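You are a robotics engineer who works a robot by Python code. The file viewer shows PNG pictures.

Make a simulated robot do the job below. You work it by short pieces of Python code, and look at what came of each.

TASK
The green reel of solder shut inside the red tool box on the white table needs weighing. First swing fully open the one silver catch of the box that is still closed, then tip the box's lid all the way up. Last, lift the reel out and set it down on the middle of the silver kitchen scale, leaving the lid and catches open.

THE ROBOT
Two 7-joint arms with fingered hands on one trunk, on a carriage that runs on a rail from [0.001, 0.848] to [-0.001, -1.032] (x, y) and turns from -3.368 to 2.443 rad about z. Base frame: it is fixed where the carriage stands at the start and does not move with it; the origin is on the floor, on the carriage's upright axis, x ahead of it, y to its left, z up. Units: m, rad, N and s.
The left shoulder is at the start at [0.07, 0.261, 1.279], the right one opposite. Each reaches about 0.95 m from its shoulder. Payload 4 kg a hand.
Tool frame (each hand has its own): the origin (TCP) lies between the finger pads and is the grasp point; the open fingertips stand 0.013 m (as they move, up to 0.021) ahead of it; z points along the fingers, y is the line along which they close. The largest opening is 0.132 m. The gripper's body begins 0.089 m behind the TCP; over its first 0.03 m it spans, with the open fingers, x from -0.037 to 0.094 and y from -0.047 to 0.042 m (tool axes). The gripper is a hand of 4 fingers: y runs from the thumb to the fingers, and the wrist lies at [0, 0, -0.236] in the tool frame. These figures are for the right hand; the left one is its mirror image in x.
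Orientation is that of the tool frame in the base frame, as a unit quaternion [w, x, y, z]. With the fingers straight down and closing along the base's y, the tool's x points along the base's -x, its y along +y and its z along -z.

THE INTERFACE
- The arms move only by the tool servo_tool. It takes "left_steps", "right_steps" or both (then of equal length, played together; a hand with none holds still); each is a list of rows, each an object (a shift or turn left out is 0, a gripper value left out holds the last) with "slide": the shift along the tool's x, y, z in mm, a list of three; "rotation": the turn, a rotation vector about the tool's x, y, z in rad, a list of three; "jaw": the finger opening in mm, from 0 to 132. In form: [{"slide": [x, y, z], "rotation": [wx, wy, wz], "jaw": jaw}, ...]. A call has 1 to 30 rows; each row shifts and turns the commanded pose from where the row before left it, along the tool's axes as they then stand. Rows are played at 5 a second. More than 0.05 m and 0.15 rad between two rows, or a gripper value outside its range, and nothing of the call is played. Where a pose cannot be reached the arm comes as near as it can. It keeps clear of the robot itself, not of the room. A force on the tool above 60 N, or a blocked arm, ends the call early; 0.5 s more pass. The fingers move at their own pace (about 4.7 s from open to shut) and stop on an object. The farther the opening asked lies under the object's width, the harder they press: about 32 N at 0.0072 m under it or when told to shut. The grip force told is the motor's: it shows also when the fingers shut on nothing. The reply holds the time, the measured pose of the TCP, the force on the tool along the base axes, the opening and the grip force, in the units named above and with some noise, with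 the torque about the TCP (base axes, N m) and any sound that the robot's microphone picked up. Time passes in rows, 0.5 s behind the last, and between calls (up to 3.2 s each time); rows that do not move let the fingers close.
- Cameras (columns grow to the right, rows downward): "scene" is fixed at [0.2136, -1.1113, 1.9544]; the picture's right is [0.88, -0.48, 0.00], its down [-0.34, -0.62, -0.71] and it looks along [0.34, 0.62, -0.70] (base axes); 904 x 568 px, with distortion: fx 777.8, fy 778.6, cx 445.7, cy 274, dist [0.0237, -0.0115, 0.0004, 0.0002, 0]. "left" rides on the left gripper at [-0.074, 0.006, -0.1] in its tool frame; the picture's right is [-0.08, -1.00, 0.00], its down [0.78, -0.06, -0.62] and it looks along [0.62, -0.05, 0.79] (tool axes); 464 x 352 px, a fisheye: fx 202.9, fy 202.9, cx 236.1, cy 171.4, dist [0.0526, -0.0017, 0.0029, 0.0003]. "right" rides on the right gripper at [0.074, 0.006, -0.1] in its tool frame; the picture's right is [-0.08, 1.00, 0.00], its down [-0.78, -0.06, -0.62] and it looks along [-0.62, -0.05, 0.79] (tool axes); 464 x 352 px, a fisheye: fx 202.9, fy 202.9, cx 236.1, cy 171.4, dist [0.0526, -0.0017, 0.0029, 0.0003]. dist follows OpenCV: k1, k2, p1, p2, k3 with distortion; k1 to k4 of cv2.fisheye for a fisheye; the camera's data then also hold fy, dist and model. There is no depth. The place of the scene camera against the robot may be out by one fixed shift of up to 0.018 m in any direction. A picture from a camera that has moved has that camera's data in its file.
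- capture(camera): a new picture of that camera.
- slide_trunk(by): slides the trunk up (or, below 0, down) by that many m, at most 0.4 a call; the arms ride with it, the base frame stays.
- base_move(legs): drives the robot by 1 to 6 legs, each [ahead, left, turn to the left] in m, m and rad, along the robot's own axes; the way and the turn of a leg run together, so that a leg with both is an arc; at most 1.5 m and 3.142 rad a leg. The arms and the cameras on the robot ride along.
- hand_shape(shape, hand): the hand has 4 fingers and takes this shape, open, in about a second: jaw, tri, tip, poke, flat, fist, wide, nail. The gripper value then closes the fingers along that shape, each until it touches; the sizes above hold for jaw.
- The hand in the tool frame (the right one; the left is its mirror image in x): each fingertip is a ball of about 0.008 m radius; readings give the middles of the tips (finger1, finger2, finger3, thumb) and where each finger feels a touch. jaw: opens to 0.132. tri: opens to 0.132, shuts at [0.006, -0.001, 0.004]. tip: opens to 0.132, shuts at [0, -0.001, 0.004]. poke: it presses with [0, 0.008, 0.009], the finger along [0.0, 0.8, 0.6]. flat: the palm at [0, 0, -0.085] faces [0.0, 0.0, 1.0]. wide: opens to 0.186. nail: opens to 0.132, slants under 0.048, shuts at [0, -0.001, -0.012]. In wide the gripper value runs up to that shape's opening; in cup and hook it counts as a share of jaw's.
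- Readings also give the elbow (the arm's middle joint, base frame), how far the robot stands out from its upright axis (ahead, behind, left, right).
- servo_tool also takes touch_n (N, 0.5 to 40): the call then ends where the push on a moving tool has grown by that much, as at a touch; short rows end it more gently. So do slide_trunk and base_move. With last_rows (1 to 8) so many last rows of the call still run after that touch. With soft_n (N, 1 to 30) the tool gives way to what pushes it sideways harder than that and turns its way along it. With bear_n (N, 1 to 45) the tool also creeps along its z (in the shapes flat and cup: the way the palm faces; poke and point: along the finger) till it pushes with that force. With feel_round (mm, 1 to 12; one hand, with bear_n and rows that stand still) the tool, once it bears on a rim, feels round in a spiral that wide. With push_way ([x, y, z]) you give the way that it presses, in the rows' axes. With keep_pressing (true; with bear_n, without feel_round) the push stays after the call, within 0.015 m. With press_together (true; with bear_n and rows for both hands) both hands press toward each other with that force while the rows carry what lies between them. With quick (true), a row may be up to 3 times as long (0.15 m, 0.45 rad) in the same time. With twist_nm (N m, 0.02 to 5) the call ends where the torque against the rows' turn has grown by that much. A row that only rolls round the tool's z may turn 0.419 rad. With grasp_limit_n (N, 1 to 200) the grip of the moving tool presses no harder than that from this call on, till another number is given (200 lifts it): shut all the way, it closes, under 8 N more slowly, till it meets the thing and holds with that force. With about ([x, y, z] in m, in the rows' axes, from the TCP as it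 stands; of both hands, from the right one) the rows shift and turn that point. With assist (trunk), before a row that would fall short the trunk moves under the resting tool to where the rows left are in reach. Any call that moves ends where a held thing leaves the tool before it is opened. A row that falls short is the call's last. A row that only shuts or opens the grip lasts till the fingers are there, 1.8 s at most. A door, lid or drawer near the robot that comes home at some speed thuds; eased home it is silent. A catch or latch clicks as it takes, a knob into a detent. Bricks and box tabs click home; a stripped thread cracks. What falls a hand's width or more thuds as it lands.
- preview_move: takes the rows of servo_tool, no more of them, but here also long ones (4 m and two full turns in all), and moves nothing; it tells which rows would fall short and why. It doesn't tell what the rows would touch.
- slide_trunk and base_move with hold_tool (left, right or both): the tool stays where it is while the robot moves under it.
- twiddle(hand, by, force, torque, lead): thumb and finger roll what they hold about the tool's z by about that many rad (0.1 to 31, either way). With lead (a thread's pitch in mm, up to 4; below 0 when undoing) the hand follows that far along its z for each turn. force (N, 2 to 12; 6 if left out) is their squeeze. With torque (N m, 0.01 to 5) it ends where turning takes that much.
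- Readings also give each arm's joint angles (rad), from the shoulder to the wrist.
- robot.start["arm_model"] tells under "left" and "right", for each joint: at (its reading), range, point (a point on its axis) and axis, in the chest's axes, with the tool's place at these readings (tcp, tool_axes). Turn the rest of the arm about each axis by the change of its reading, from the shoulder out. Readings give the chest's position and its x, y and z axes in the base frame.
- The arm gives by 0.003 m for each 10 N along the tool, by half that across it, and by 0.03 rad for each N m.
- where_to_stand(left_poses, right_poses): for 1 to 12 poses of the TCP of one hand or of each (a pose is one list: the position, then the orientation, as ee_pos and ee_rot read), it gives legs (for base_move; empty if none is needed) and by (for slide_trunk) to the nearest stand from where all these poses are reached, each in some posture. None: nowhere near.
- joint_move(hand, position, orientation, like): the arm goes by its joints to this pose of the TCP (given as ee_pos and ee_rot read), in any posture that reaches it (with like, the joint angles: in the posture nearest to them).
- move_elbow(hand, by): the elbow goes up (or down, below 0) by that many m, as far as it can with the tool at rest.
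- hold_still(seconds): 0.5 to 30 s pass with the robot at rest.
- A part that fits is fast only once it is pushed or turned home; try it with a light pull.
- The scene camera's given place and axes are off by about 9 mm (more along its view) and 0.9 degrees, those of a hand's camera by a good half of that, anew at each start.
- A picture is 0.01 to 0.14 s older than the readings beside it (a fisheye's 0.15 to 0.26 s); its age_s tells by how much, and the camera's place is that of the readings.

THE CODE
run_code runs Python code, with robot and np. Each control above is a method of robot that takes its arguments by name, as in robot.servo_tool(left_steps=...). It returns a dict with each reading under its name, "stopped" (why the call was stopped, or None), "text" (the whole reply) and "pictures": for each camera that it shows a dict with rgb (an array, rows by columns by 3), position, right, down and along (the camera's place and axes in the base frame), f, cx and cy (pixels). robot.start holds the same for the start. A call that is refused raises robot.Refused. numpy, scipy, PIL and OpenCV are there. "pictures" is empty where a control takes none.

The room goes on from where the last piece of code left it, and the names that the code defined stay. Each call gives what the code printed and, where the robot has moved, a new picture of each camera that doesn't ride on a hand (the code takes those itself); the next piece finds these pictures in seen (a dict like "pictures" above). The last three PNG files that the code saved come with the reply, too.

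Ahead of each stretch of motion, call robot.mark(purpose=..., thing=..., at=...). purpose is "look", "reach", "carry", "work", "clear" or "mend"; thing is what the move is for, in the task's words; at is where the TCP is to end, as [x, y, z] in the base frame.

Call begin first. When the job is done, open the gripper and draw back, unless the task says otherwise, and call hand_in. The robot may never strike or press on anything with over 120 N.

Request:
begin()

```text
The code runs in /workdir/runs/start0.
t: 0.0
left_ee_pos: [0.4825, -0.0294, 1.2429]
left_ee_rot: [0.0, 0.0, 1.0, 0.0]
left_ft_force: [-0.3, -0.1, 0.0]
left_moment: [-0.01, -0.04, -0.01]
left_width: 0.1319
left_gripper_force: 0.1
left_shape: jaw
left_fingertips: [[-0.0233, 0.0738, 0.0045], [0.0002, 0.0747, 0.0048], [0.0234, 0.0741, 0.0048], [0.0002, -0.0763, 0.0043]]
left_joint angles: [1.84, 0.145, -1.379, 1.377, -1.344, 1.843, -0.281]
left_elbow: [0.4307, 0.2855, 1.3824]
right_ee_pos: [0.2744, -0.3052, 1.3087]
right_ee_rot: [0.001, 0.001, 1.0, 0.001]
right_ft_force: [-0.3, -0.6, 0.8]
right_moment: [0.02, 0.03, 0.02]
right_width: 0.1318
right_gripper_force: 0.2
right_shape: jaw
right_fingertips: [[0.0233, 0.0735, 0.0048], [0.0005, 0.0741, 0.0052], [-0.0221, 0.0739, 0.0049], [0.0001, -0.0745, 0.0034]]
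right_joint angles: [0.262, 2.276, 0.276, 2.215, -0.693, 1.552, 2.215]
right_elbow: [0.0353, -0.5383, 1.528]
trunk travel left (down, up): [-0.757, 0.183]
robot x, y, heading: [0.0031, 0.0041, -0.002]
stands out: [0.592, 0.218, 1.058, 1.242]
chest position: [0.0006, -0.0003, 1.2803]
chest axes: [[1.0, 0.0, 0.0], [0.0, 1.0, 0.0], [0.0, 0.0, 1.0]]
at 0 s; pictures: scene
```

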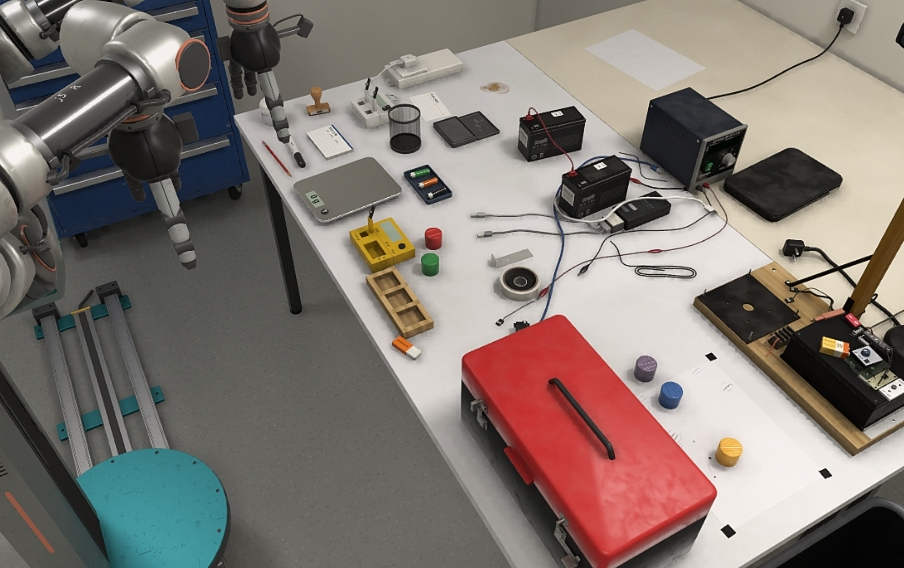

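```python
from PIL import Image
import cv2, json
print(robot.start.keys())
print(robot.start['text'][:3000])
print(robot.start['arm_model'])
sc=robot.start['pictures']['scene']
print({k:v for k,v in sc.items() if k!='rgb'})
Image.fromarray(sc['rgb']).save('s0.png')
def crop(p,box,s,name):
    im=Image.fromarray(p['rgb'] if isinstance(p,dict) else p).crop(box)
    im=im.resize((im.width*s,im.height*s),Image.BICUBIC); im.save(name)
crop(sc,(440,300,740,568),4,'c0.png')
L=robot.capture(camera='left');R=robot.capture(camera='right')
a=np.hstack([L['pictures']['left']['rgb'],R['pictures']['right']['rgb']])
Image.fromarray(a).resize((1856,704),Image.BICUBIC).save('h0.png')
print({k:v for k,v in R['pictures']['right'].items() if k!='rgb'})
```

```text
dict_keys(['stopped', 'text', 't', 'left_ee_pos', 'left_ee_rot', 'left_ft_force', 'left_moment', 'left_width', 'left_gripper_force', 'left_shape', 'left_fingertips', 'left_joint angles', 'left_elbow', 'right_ee_pos', 'right_ee_rot', 'right_ft_force', 'right_moment', 'right_width', 'right_gripper_force', 'right_shape', 'right_fingertips', 'right_joint angles', 'right_elbow', 'trunk travel left (down, up)', 'robot x, y, heading', 'stands out', 'chest position', 'chest axes', 'pictures', 'arm_model'])
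t: 0.0
left_ee_pos: [0.4825, -0.0294, 1.2429]
left_ee_rot: [0.0, 0.0, 1.0, 0.0]
left_ft_force: [-0.3, -0.1, 0.0]
left_moment: [-0.01, -0.04, -0.01]
left_width: 0.1319
left_gripper_force: 0.1
left_shape: jaw
left_fingertips: [[-0.0233, 0.0738, 0.0045], [0.0002, 0.0747, 0.0048], [0.0234, 0.0741, 0.0048], [0.0002, -0.0763, 0.0043]]
left_joint angles: [1.84, 0.145, -1.379, 1.377, -1.344, 1.843, -0.281]
left_elbow: [0.4307, 0.2855, 1.3824]
right_ee_pos: [0.2744, -0.3052, 1.3087]
right_ee_rot: [0.001, 0.001, 1.0, 0.001]
right_ft_force: [-0.3, -0.6, 0.8]
right_moment: [0.02, 0.03, 0.02]
right_width: 0.1318
right_gripper_force: 0.2
right_shape: jaw
right_fingertips: [[0.0233, 0.0735, 0.0048], [0.0005, 0.0741, 0.0052], [-0.0221, 0.0739, 0.0049], [0.0001, -0.0745, 0.0034]]
right_joint angles: [0.262, 2.276, 0.276, 2.215, -0.693, 1.552, 2.215]
right_elbow: [0.0353, -0.5383, 1.528]
trunk travel left (down, up): [-0.757, 0.183]
robot x, y, heading: [0.0031, 0.0041, -0.002]
stands out: [0.592, 0.218, 1.058, 1.242]
chest position: [0.0006, -0.0003, 1.2803]
chest axes: [[1.0, 0.0, 0.0], [0.0, 1.0, 0.0], [0.0, 0.0, 1.0]]
{'left': {'at': [1.83975, 0.14469, -1.37829, 1.37741, -1.3446, 1.84237, -0.281], 'range': [[-1.15192, 2.96706], [-0.40143, 2.56563], [-2.56563, 2.56563], [0.03491, 2.51327], [-2.86234, 2.86234], [-2.00713, 2.00713], [-3.00197, 3.00197]], 'point': [[0.07, 0.1879, 0.0], [0.07, 0.261, 0.0], [0.1766, 0.2771, 0.0294], [0.4281, 0.2843, 0.1049], [0.4852, 0.1967, 0.14], [0.4831, -0.0292, 0.2004], [0.483, -0.0292, 0.1454]], 'axis': [[0.0, -1.0, 0.0], [-0.2657, 0.0, 0.9641], [-0.954, -0.1441, -0.2629], [0.2874, -0.1893, -0.9389], [-0.2674, 0.9255, -0.2684], [0.9608, 0.2774, -0.0007], [0.0006, 0.0004, 1.0]], 'slides': [False, False, False, False, False, False, False], 'tcp': [0.4829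, -0.0293, -0.036], 'tool_axes': [[-1.0, 0.0, 0.0006], [0.0, 1.0, -0.0004], [-0.0006, -0.0004, -1.0]]}, 'right': {'at': [0.26215, 2.27521, 0.27524, 2.21552, -0.6922, 1.55142, 2.215], 'range': [[-1.15192, 2.96706], [-0.40143, 2.56563], [-2.56563, 2.56563], [0.03491, 2.51327], [-2.86234, 2.86234], [-2.00713, 2.00713], [-3.00197, 3.00197]], 'point': [[0.07, -0.188, 0.0], [0.07, -0.2611, 0.0], [0.0512, -0.3462, 0.0699], [0.0349, -0.5395, 0.2471], [0.1319, -0.492, 0.2695], [0.2731, -0.3056, 0.2657], [0.2732, -0.3055, 0.2107]], 'axis': [[0.0, -1.0, 0.0], [-0.9658, 0.0, -0.2592], [-0.1678, -0.7621, 0.6254], [-0.4525, 0.6231, 0.6379], [0.8009, 0.5986, -0.0166], [-0.5987, 0.801, -0.0003], [0.0024, 0.0014, -1.0]], 'slides': [False, False, False, False, False, False, False], 'tcp': [0.2736, -0.3053, 0.0294], 'tool_axes': [[-1.0, 0.0022, -0.0024], [0.0022, 1.0, 0.0014], [0.0024, 0.0014, -1.0]]}}
{'position': array([ 0.2136, -1.1113,  1.9544]), 'right': array([ 0.8793, -0.4763,  0.    ]), 'down': array([-0.3356, -0.6196, -0.7096]), 'along': array([ 0.338 ,  0.6239, -0.7046]), 'f': 777.8, 'cx': 445.7, 'cy': 274.0, 'fy': 778.6, 'dist': array([ 0.0237, -0.0115,  0.0004,  0.0002,  0.    ]), 'model': 'radial', 'age_s': 0.042}
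{'position': array([ 0.2004, -0.2994,  1.4084]), 'right': array([8.000e-02, 9.968e-01, 6.000e-04]), 'down': array([ 0.7826, -0.0631,  0.6193]), 'along': array([ 0.6173, -0.049 , -0.7852]), 'f': 202.9, 'cx': 236.1, 'cy': 171.4, 'fy': 202.9, 'dist': array([ 0.0526, -0.0017,  0.0029,  0.0003]), 'model': 'fisheye', 'age_s': 0.157}
at 0 s; pictures: s0.png, c0.png, h0.png
```

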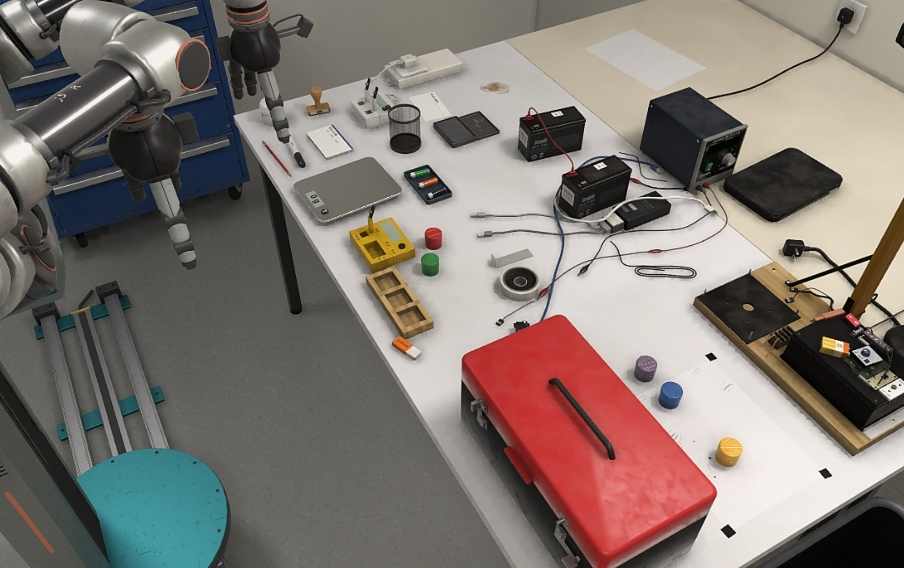

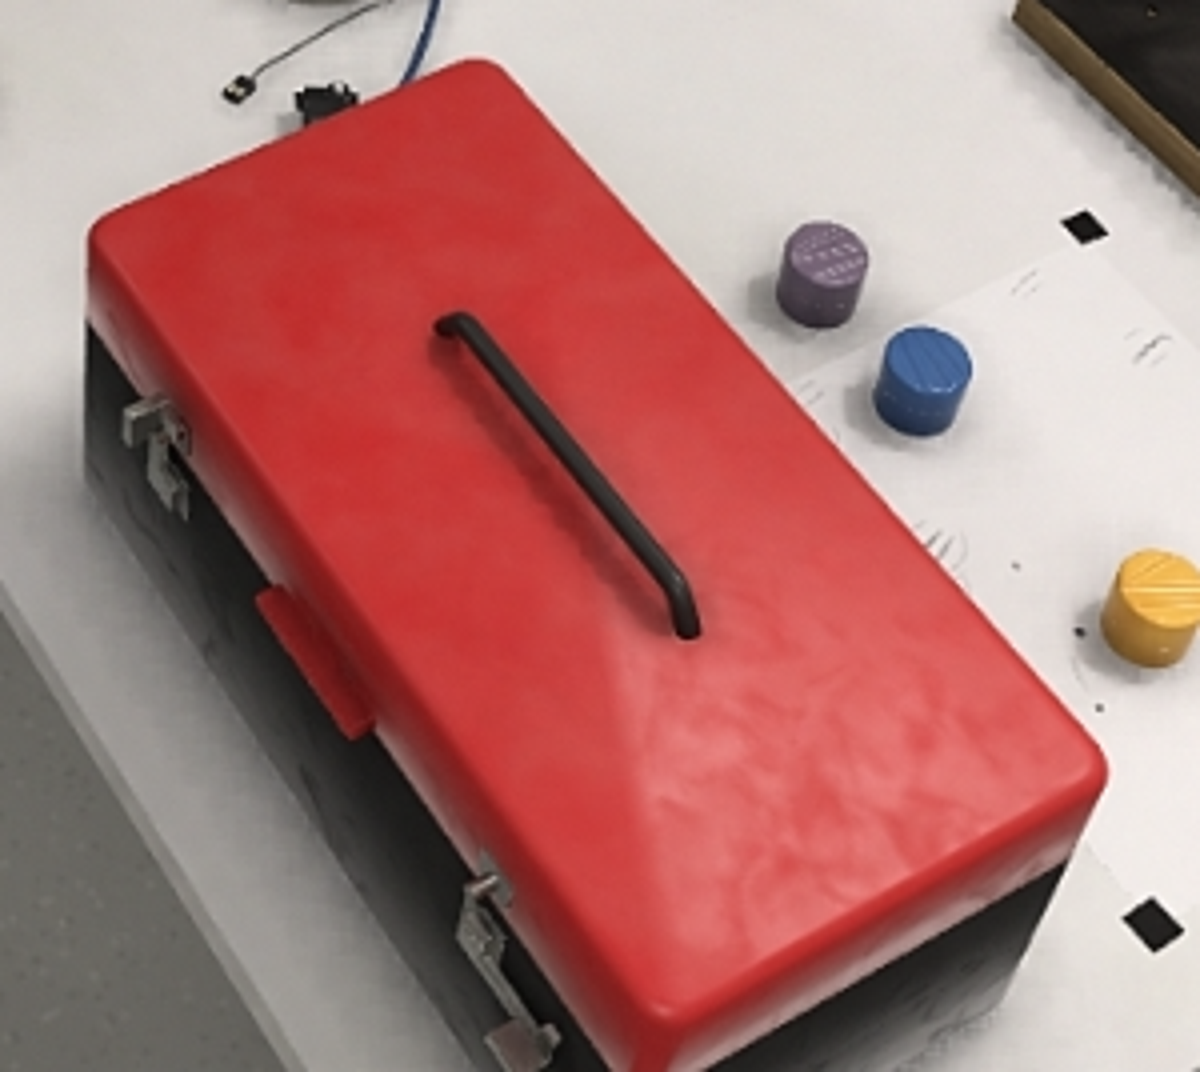

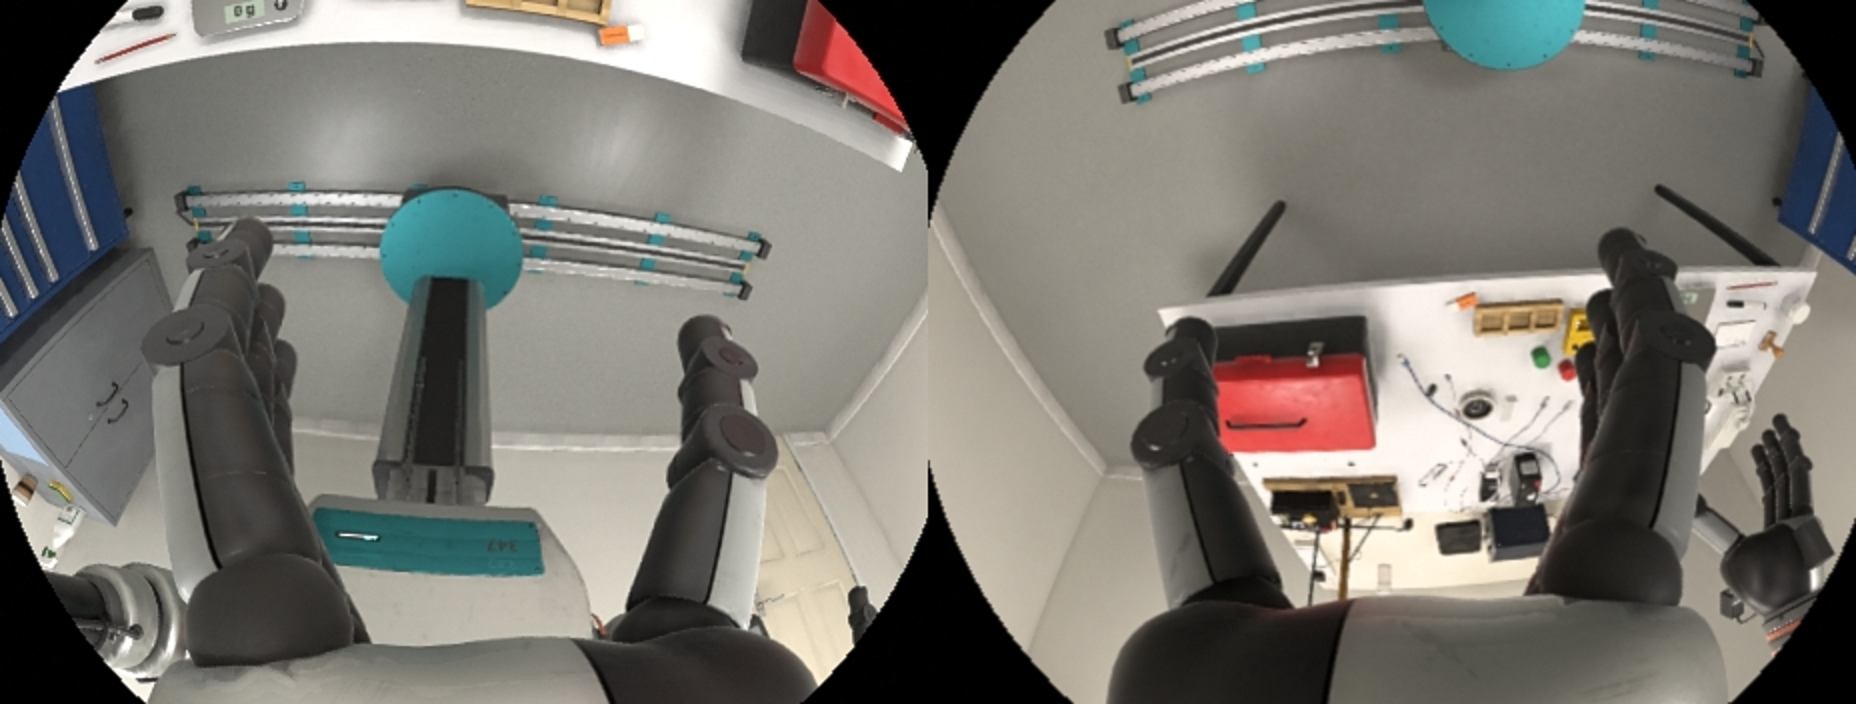

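```python
from scipy.spatial.transform import Rotation as Rot
def cap(cam,n=6):
    ps=[robot.capture(camera=cam)['pictures'][cam] for i in range(n)]
    p=dict(ps[-1]); p['rgb']=np.mean([q['rgb'].astype(float) for q in ps],0).round().astype(np.uint8)
    for k in ['position','right','down','along']: p[k]=np.mean([q[k] for q in ps],0)
    return p
def KD(p): return np.array([[p['f'],0,p['cx']],[0,p.get('fy',p['f']),p['cy']],[0,0,1.]]),np.array(p['dist'],float)
def RM(p): return np.array([p['right'],p['down'],p['along']],float).T
def ray(p,u,v):
    K,D=KD(p); a=np.array([[[u,v]]],float)
    if p['model']=='fisheye':
        x=(u-p['cx'])/p['f'];y=(v-p['cy'])/p['f'];rd=np.hypot(x,y);th=rd
        for i in range(30): th=rd/(1+D[0]*th**2+D[1]*th**4+D[2]*th**6+D[3]*th**8)
        d=np.array([np.sin(th)*x/rd,np.sin(th)*y/rd,np.cos(th)])
    else:
        n=cv2.undistortPoints(a,K,D)[0,0]; d=np.array([n[0],n[1],1])
    d=RM(p)@d; return np.array(p['position'],float),d/np.linalg.norm(d)
def proj(p,X):
    X=np.atleast_2d(np.array(X,float)); c=(X-p['position'])@RM(p); K,D=KD(p)
    if p['model']=='fisheye':
        r=np.hypot(c[:,0],c[:,1]);th=np.arctan2(r,c[:,2]);rd=th*(1+D[0]*th**2+D[1]*th**4+D[2]*th**6+D[3]*th**8)
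        return np.c_[p['cx']+p['f']*rd*c[:,0]/r,p['cy']+p['f']*rd*c[:,1]/r]
    return cv2.projectPoints(c,np.zeros(3),np.zeros(3),K,D)[0][:,0]
def onplane(p,u,v,val,ax=2):
    o,d=ray(p,u,v); return o+d*(val-o[ax])/d[ax]
def tri(*obs):
    A=np.zeros((3,3));b=np.zeros(3);rs=[ray(*o) for o in obs]
    for o,d in rs:
        M=np.eye(3)-np.outer(d,d);A+=M;b+=M@o
    X=np.linalg.solve(A,b)
    return X,[round(float(np.linalg.norm(np.cross(X-o,d))),4) for o,d in rs]
def zoom(p,box,s,name,step=10,pts=None,gamma=1.0):
    a=p['rgb'] if isinstance(p,dict) else p
    a=(255*(a/255.)**gamma).astype(np.uint8)
    im=np.array(Image.fromarray(a).crop(box).resize(((box[2]-box[0])*s,(box[3]-box[1])*s),Image.LANCZOS)).copy()
    for u in range((box[0]//step+1)*step,box[2],step):
        x=int((u-box[0]+.5)*s); cv2.line(im,(x,0),(x,8),(255,255,0),1); cv2.putText(im,str(u),(x-12,20),0,.4,(0,255,255),1)
    for v in range((box[1]//step+1)*step,box[3],step):
        y=int((v-box[1]+.5)*s); cv2.line(im,(0,y),(8,y),(255,255,0),1); cv2.putText(im,str(v),(10,y+4),0,.4,(0,255,255),1)
    if pts is not None:
        for u,v in pts: cv2.circle(im,(int((u-box[0]+.5)*s),int((v-box[1]+.5)*s)),3,(0,255,0),-1)
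    if name: Image.fromarray(im).save(name)
    return im
np.set_printoptions(precision=4,suppress=True)
S0=cap('scene',10);R0=cap('right',10);L0=cap('left',10)
a=zoom(S0,(455,385,505,445),14,None,gamma=.7);b=zoom(S0,(540,508,590,568),14,None,gamma=.7)
Image.fromarray(np.hstack([a,b])).save('a.png')
zoom(R0,(105,125,305,245),7,'b.png',gamma=.8)
zoom(L0,(280,0,464,100),7,'c.png',gamma=.8)
```

```text
at 0 s; pictures: a.png, b.png, c.png
```

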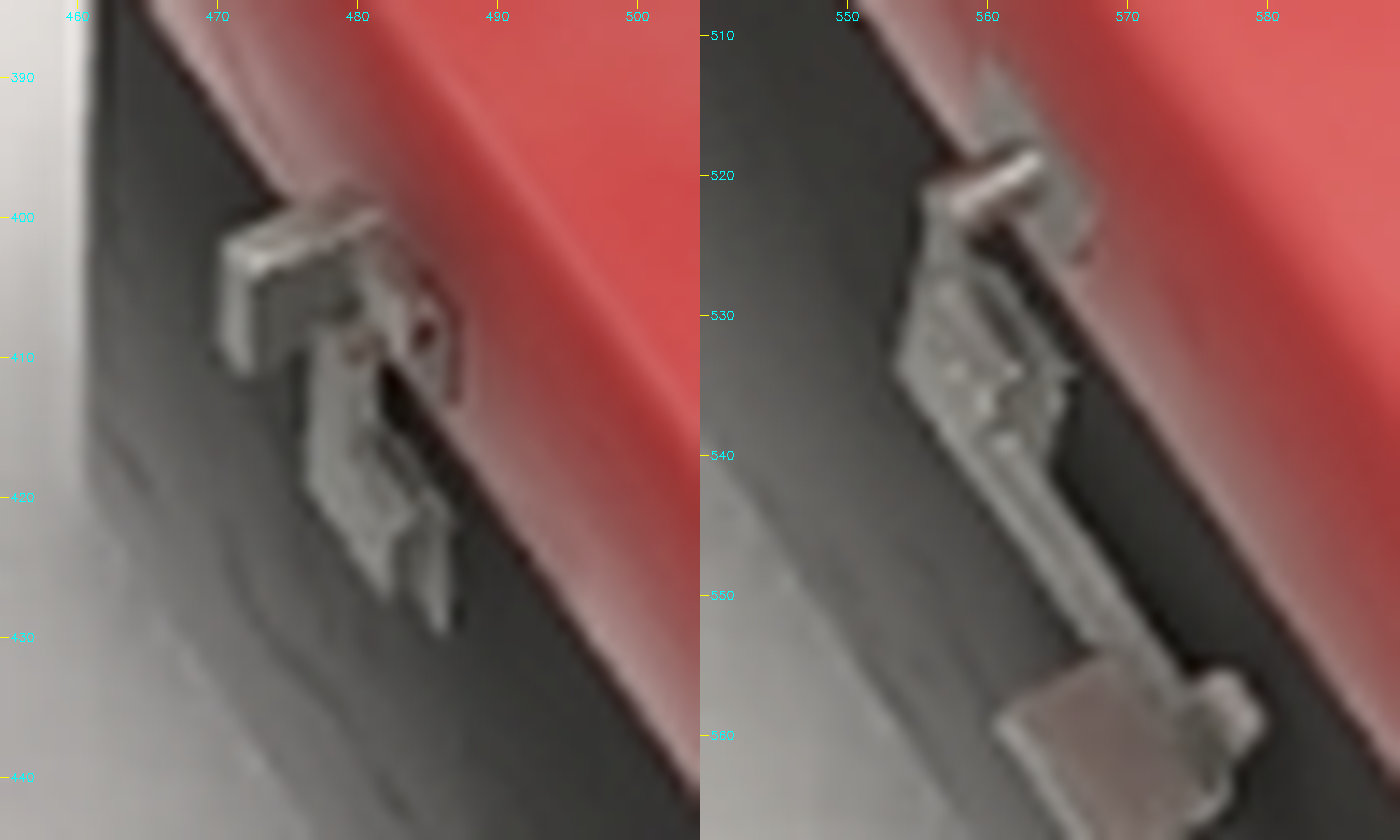

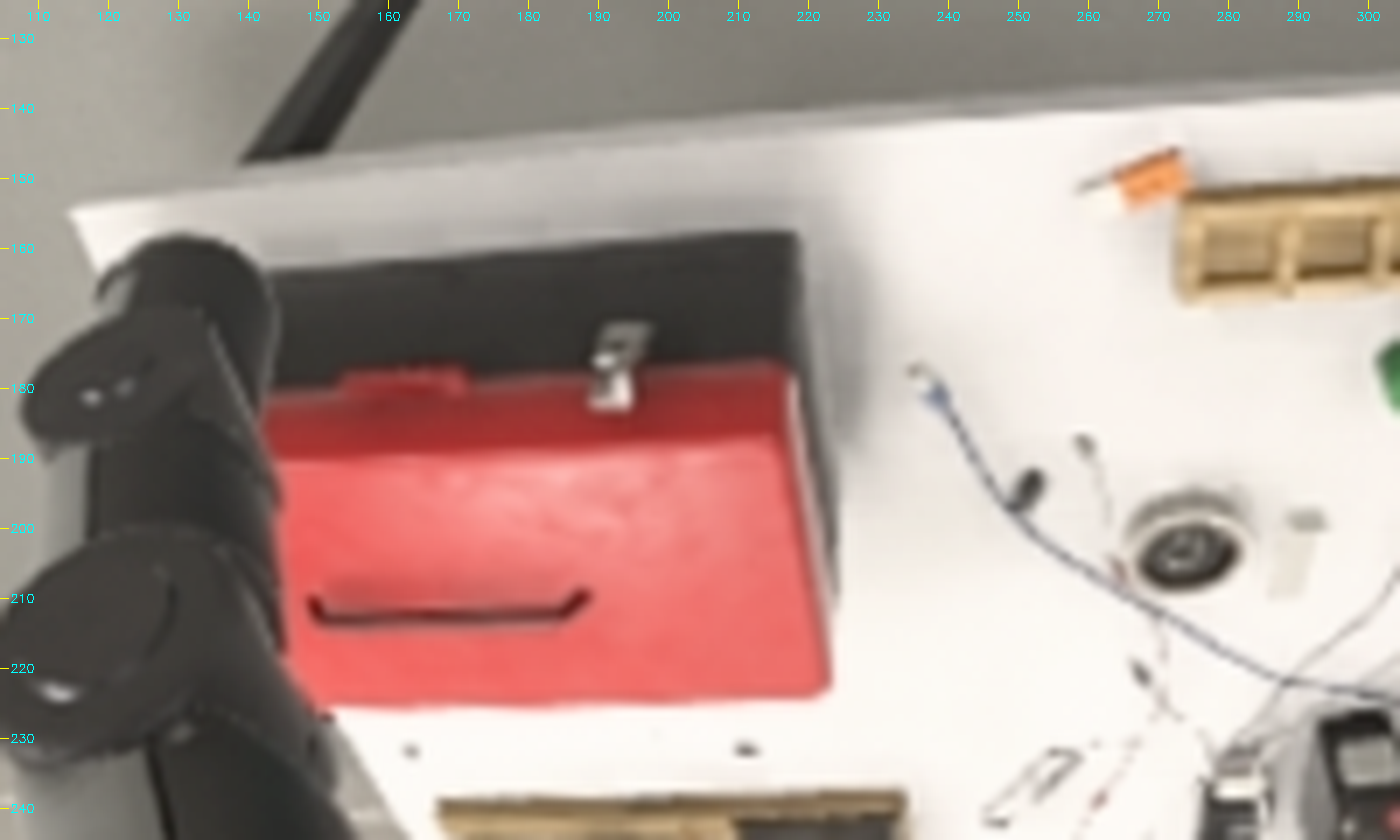

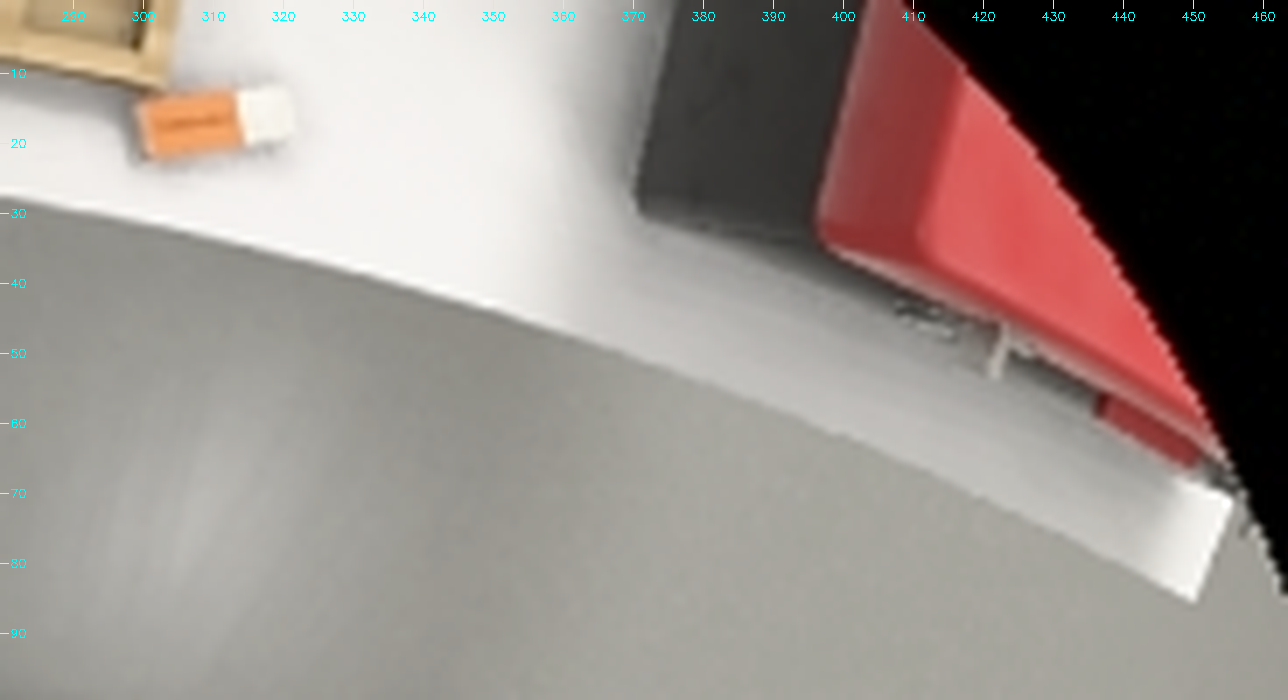

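```python
zoom(S0,(440,300,740,568),5,'a.png',step=20,gamma=.8)
zoom(S0,(220,80,480,380),5,'b.png',step=20)
a=zoom(R0,(255,120,455,220),7,None);b=zoom(L0,(20,0,220,60),7,None)
Image.fromarray(np.vstack([a,b])).save('c.png')
```

```text
at 0 s; pictures: a.png, b.png, c.png
```

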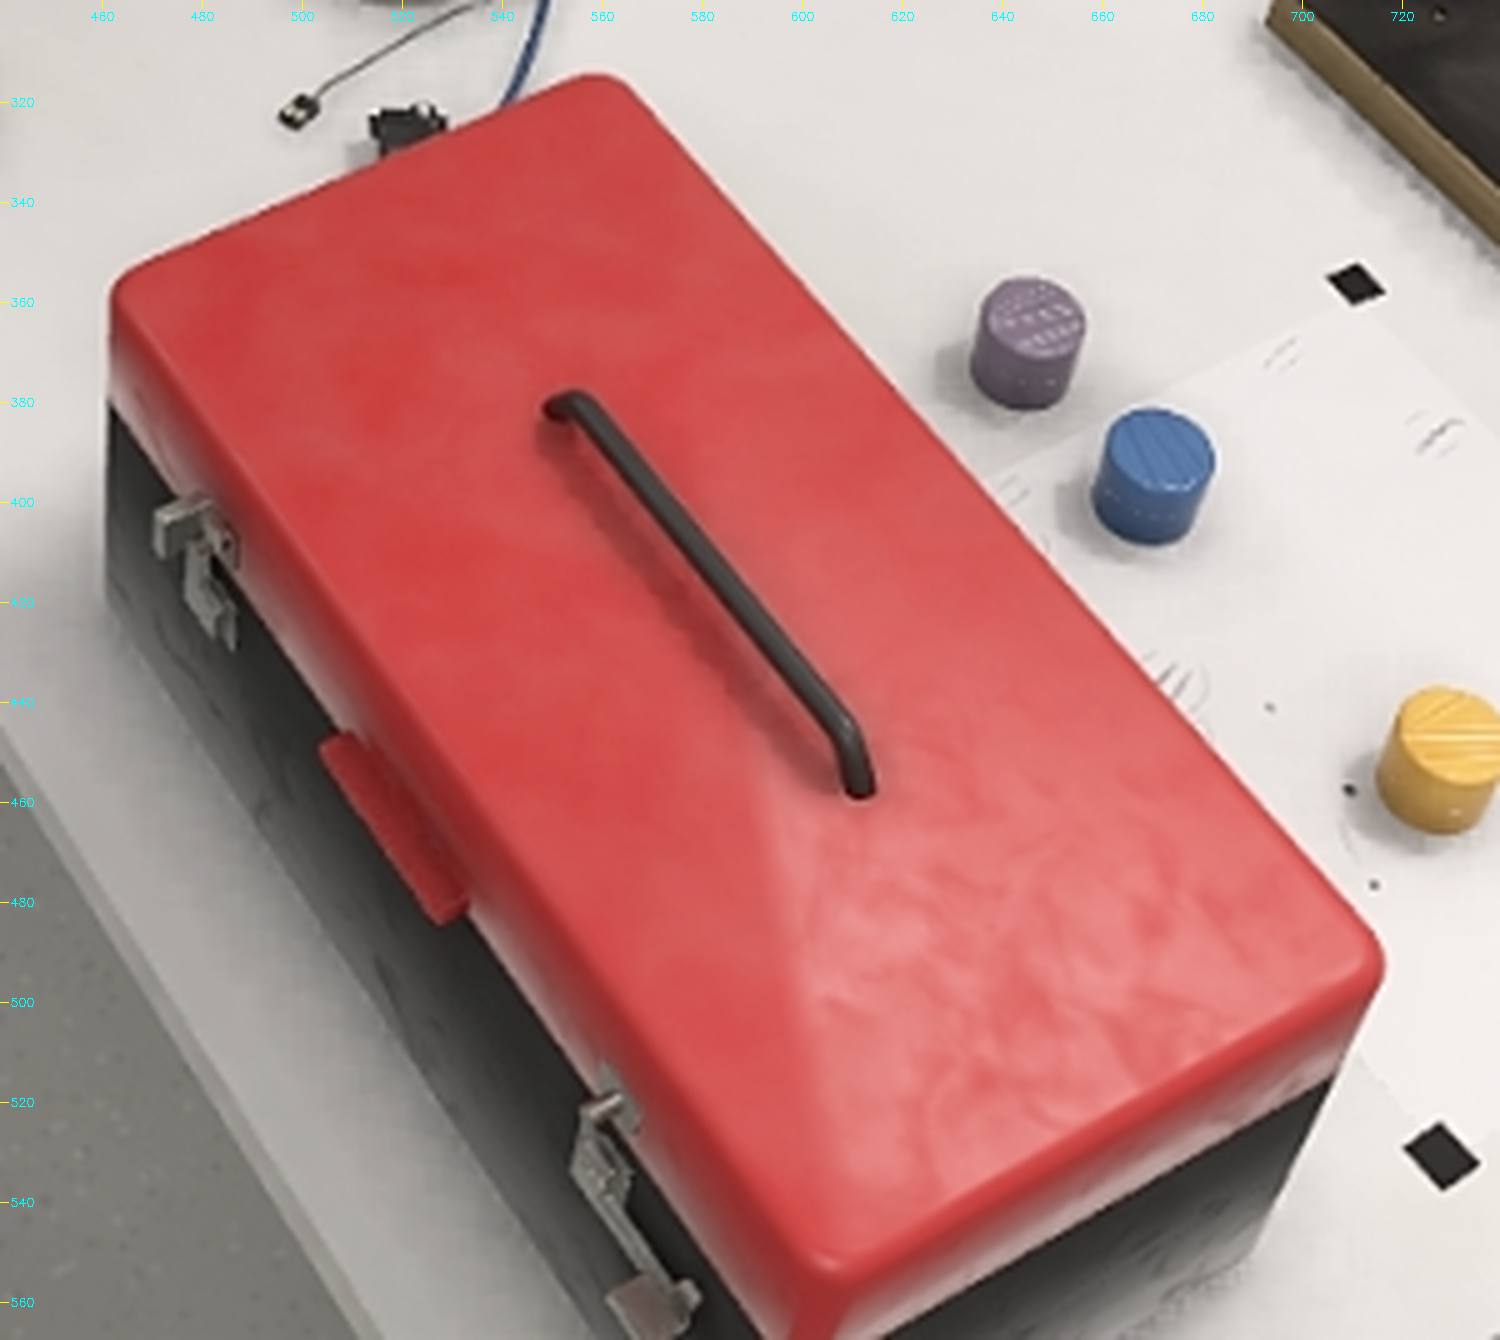

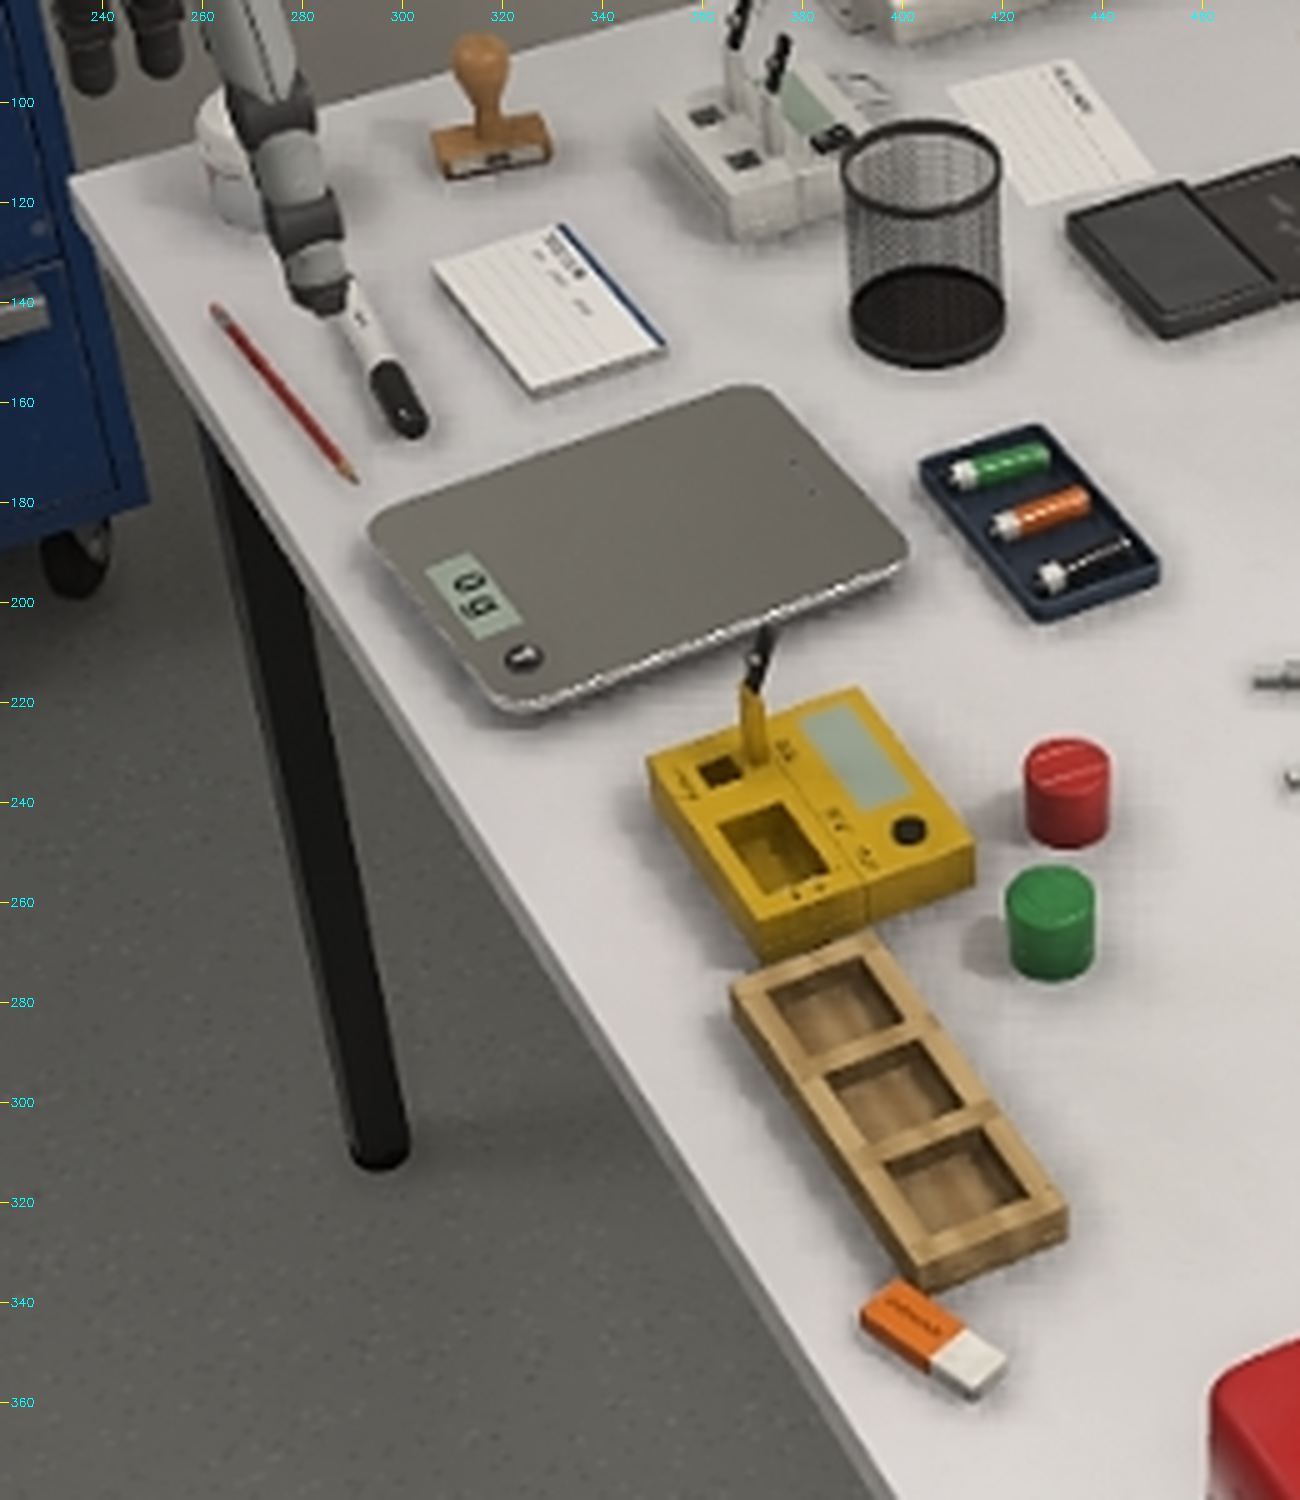

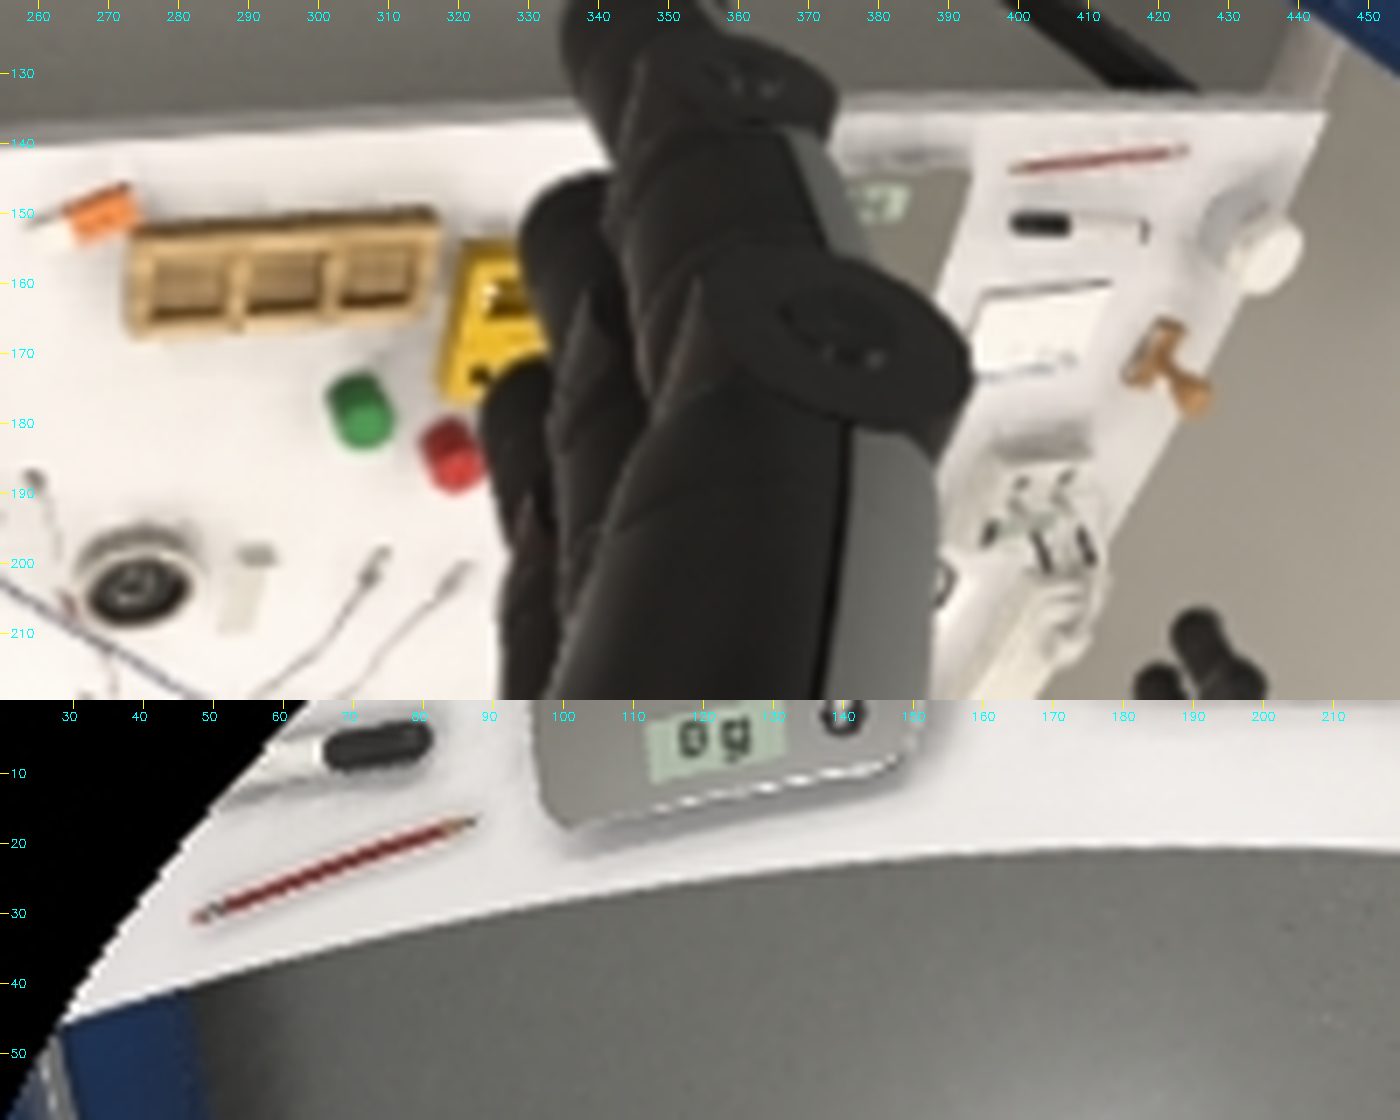

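```python
P={
'tabcornerL':dict(S0=(233.5,115.5),R0=(444,135.8),L0=(28,46)),
'tabcornerR':dict(R0=(114.3,154.8),L0=(450,85.5)),
'penciltip':dict(S0=(291,176.5),R0=(398.5,143.7),L0=(87.5,16.8)),
'pencilend':dict(S0=(262,140.5),R0=(424.3,141),L0=(47,30.7)),
'markercap':dict(S0=(299.5,159.5),R0=(403.2,151.6),L0=(73.5,6)),
'eraser':dict(S0=(402,343.5),R0=(269.3,150.5),L0=(307,17.3)),
'scalebtn':dict(S0=(324.2,211),L0=(140,2)),
'display':dict(S0=(314.5,198.7),L0=(122,5.3)),
'green':dict(S0=(429.7,258.7),R0=(306.7,180.3)),
'red':dict(S0=(433.2,233.2),R0=(319.7,186.7)),
'speaker':dict(S0=(519.7,280),R0=(274,203.5)),
'conn':dict(S0=(499.3,322),R0=(259.5,188)),
'handleL':dict(S0=(550.5,381.5),R0=(188,209.7)),
'handleR':dict(S0=(611.3,457.5),R0=(149.5,210.5)),
'lipL':dict(S0=(503.3,448),R0=(170.5,178),L0=(436,59)),
'lipR':dict(S0=(528,483.5),R0=(153.5,179.3),L0=(450,66.5)),
'catchtab':dict(S0=(471.5,402.5),L0=(422.3,53.7)),
'boxbotL':dict(S0=(460.5,420),R0=(218.3,157.8),L0=(370.5,30)),
'seamL':dict(S0=(461,379),R0=(217,176.5),L0=(396.5,34)),
'mark1':dict(S0=(710.7,356.4),R0=(211.2,231.5)),
'mark2':dict(S0=(825,473.3),R0=(163.3,231.8)),
}
C=dict(S0=S0,R0=R0,L0=L0)
for k,v in P.items(): print(k,*tri(*[(C[c],*uv) for c,uv in v.items()]))
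```

```text
tabcornerL [0.5775 0.7249 0.7552] [0.0277, 0.0084, 0.0215]
tabcornerR [ 0.5813 -0.8501  0.7557] [0.0007, 0.0007]
penciltip [0.6187 0.409  0.7612] [0.0173, 0.0134, 0.0114]
pencilend [0.6103 0.5955 0.7518] [0.0217, 0.0147, 0.0121]
markercap [0.6586 0.4511 0.77  ] [0.0181, 0.0143, 0.0124]
eraser [ 0.6168 -0.2013  0.7719] [0.0079, 0.0074, 0.0088]
scalebtn [0.6303 0.2219 0.7993] [0.0103, 0.0103]
display [0.6278 0.2733 0.799 ] [0.0111, 0.0111]
green [ 0.7468 -0.0514  0.8119] [0.0077, 0.0077]
red [0.7905 0.015  0.8115] [0.009, 0.009]
speaker [ 0.8938 -0.1777  0.7902] [0.0071, 0.0071]
conn [ 0.8047 -0.2437  0.7735] [0.0054, 0.0054]
handleL [ 0.7302 -0.513   0.9401] [0.0017, 0.0017]
handleR [ 0.7347 -0.6704  0.9348] [0.0005, 0.0005]
lipL [ 0.6213 -0.5571  0.8886] [0.0032, 0.0032, 0.0042]
lipR [ 0.6227 -0.6265  0.888 ] [0.0031, 0.001, 0.0039]
catchtab [ 0.6132 -0.4698  0.913 ] [0.0042, 0.0042]
boxbotL [ 0.6364 -0.4013  0.7608] [0.0067, 0.0019, 0.0061]
seamL [ 0.6345 -0.3987  0.8797] [0.0044, 0.0014, 0.0056]
mark1 [ 1.1273 -0.5087  0.7614] [0.006, 0.006]
mark2 [ 1.1256 -0.7953  0.7597] [0.0037, 0.0037]
at 0 s; pictures: none, as the robot has not moved
```

```python
from scipy.spatial.transform import Slerp
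def Q2R(q): return Rot.from_quat([q[1],q[2],q[3],q[0]]).as_matrix()
def R2Q(R):
    q=Rot.from_matrix(R).as_quat(); return [float(q[3]),float(q[0]),float(q[1]),float(q[2])]
def rx(a): return Rot.from_rotvec([a,0,0]).as_matrix()
def ry(a): return Rot.from_rotvec([0,a,0]).as_matrix()
def rz(a): return Rot.from_rotvec([0,0,a]).as_matrix()
def rows_from(poses,jaws=None):
    out=[]
    for i in range(1,len(poses)):
        p0,R0_=poses[i-1];p1,R1=poses[i]
        r=dict(slide=(R0_.T@(np.array(p1)-p0)*1000).tolist(),rotation=Rot.from_matrix(R0_.T@R1).as_rotvec().tolist())
        if jaws is not None and jaws[i-1] is not None: r['jaw']=float(jaws[i-1])
        out.append(r)
    return out
d2r=np.pi/180
RH=np.array([[0,0,-1],[0,1,0],[1,0,0.]]).T  # columns x,y,z : x down, y left, z ahead
print(np.linalg.det(RH))
p_s=np.array(robot.start['right_ee_pos']);R_s=Q2R(robot.start['right_ee_rot'])
def seq(opt):
    Ra=RH if opt==0 else rx(np.pi)@RH
    piv=np.array([.61,-.475,.86]);ps=[(np.array([.53,-.47,.9]),Ra),(np.array([.61,-.47,.9]),Ra)]
    for a in (45,90): ps.append((piv+rx(-a*d2r)@np.array([0,.005,.04]),rx(-a*d2r)@Ra))
    Rb=ps[-1][1]
    ps+= [(np.array([.58,-.5,.88]),Rb),(np.array([.62,-.592,.885]),Rb)]
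    H=np.array([.83,-.592,.88])
    for th in (20,40,60,75,90,105):
        ps.append((H+ry(th*d2r)@np.array([-.21,0,.005]),ry(th*.85*d2r)@Rb))
    return ps
for opt in (0,1):
  for yc,h in [(-.3,.5),(-.43,.7),(-.35,.8),(-.45,.95)]:
    st=(rz(h)@p_s+[0,yc,0],rz(h)@R_s)
    try:
        r=robot.preview_move(right_steps=rows_from([st]+seq(opt))); print(opt,yc,h,r['text'][:700])
    except robot.Refused as e: print('ref',e)
```

```text
1.0
0 -0.3 0.5 right hand would fall short: row 1, 2, 3, 4, 5, 6, 7, 8, 12 (row 1: joint 4 at its end (1 is at the shoulder); short by 0.338 m and 1.274 rad; another posture of the arm reaches the last pose; with assist the robot looks for a place from which the rows are in reach)
right fingertips at the last pose, as now bent (base frame): [[0.564, -0.668, 1.076], [0.575, -0.647, 1.076], [0.586, -0.627, 1.076], [0.705, -0.719, 1.079]]
0 -0.43 0.7 right hand would fall short: row 1, 2, 3, 4, 5, 6, 7, 8 (row 1: joint 4 at its end (1 is at the shoulder); short by 0.333 m and 1.309 rad; another posture of the arm reaches the last pose; with assist the robot looks for a place from which the rows are in reach)
right fingertips at the last pose, as now bent (base frame): [[0.504, -0.667, 1.076], [0.518, -0.649, 1.076], [0.533, -0.632, 1.076], [0.632, -0.745, 1.079]]
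0 -0.35 0.8 right hand would fall short: row 1, 2, 3, 4, 5, 6, 7, 8, 9 (row 1: joint 4 at its end (1 is at the shoulder); short by 0.352 m and 1.379 rad; another posture of the arm reaches the last pose; with assist the robot looks for a place from which the rows are in reach)
right fingertips at the last pose, as now bent (base frame): [[0.377, -0.77, 1.076], [0.394, -0.754, 1.076], [0.41, -0.738, 1.076], [0.497, -0.861, 1.079]]
0 -0.45 0.95 right hand would fall short: row 1, 2, 3, 4, 5, 6, 7, 8, 9 (row 1: joint 4 at its end (1 is at the shoulder); short by 0.345 m and 1.414 rad; another posture of the arm reaches the last pose; with assist the robot looks for a place from which the rows are in reach)
right fingertips at the last pose, as now bent (base frame): [[0.339, -0.759, 1.076], [0.358, -0.746, 1.076], [0.377, -0.733, 1.076], [0.445, -0.867, 1.079]]
1 -0.3 0.5 right hand would fall short: row 1, 2, 3, 4, 5, 6, 7, 8, 9, 10, 11, 12 (row 1: joint 2, 4, 6 at its end (1 is at the shoulder); short by 0.219 m and 1.414 rad; another posture of the arm reaches the last pose; with assist the robot looks for a place from which the rows are in reach)
right fingertips at the last pose, as now bent (base frame): [[0.716, -0.698, 1.078], [0.705, -0.718, 1.078], [0.694, -0.739, 1.078], [0.574, -0.647, 1.077]]
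1 -0.43 0.7 right hand would fall short: row 1, 2, 3, 4, 5, 6, 7, 8 (row 1: joint 1, 2, 6 at its end (1 is at the shoulder); short by 0.219 m and 1.361 rad; another posture of the arm reaches the last pose; with assist the robot looks for a place from which the rows are in reach)
right fingertips at the last pose, as now bent (base frame): [[0.646, -0.727, 1.078], [0.632, -0.745, 1.078], [0.617, -0.762, 1.078], [0.518, -0.649, 1.077]]
1 -0.35 0.8 right hand would fall short: row 1, 2, 3, 4, 5, 6, 7, 8, 9, 10, 11, 12 (row 1: joint 4, 6 at its end (1 is at the shoulder); short by 0.245 m and 1.431 rad; another posture of the arm reaches the last pose; with assist the robot looks for a place from which the rows are in reach)
right fingertips at the last pose, as now bent (base frame): [[0.513, -0.844, 1.078], [0.497, -0.86, 1.078], [0.48, -0.876, 1.078], [0.393, -0.753, 1.077]]
1 -0.45 0.95 right hand would fall short: row 1, 2, 3, 4, 5, 6, 7, 8, 9, 10, 11, 12 (row 1: joint 1, 2 at its end (1 is at the shoulder); short by 0.19 m and 1.1 rad; another posture of the arm reaches the last pose; with assist the robot looks for a place from which the rows are in reach)
right fingertips at the last pose, as now bent (base frame): [[0.463, -0.853, 1.078], [0.444, -0.866, 1.078], [0.425, -0.88, 1.078], [0.357, -0.745, 1.077]]
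at 0 s; pictures: scene
```

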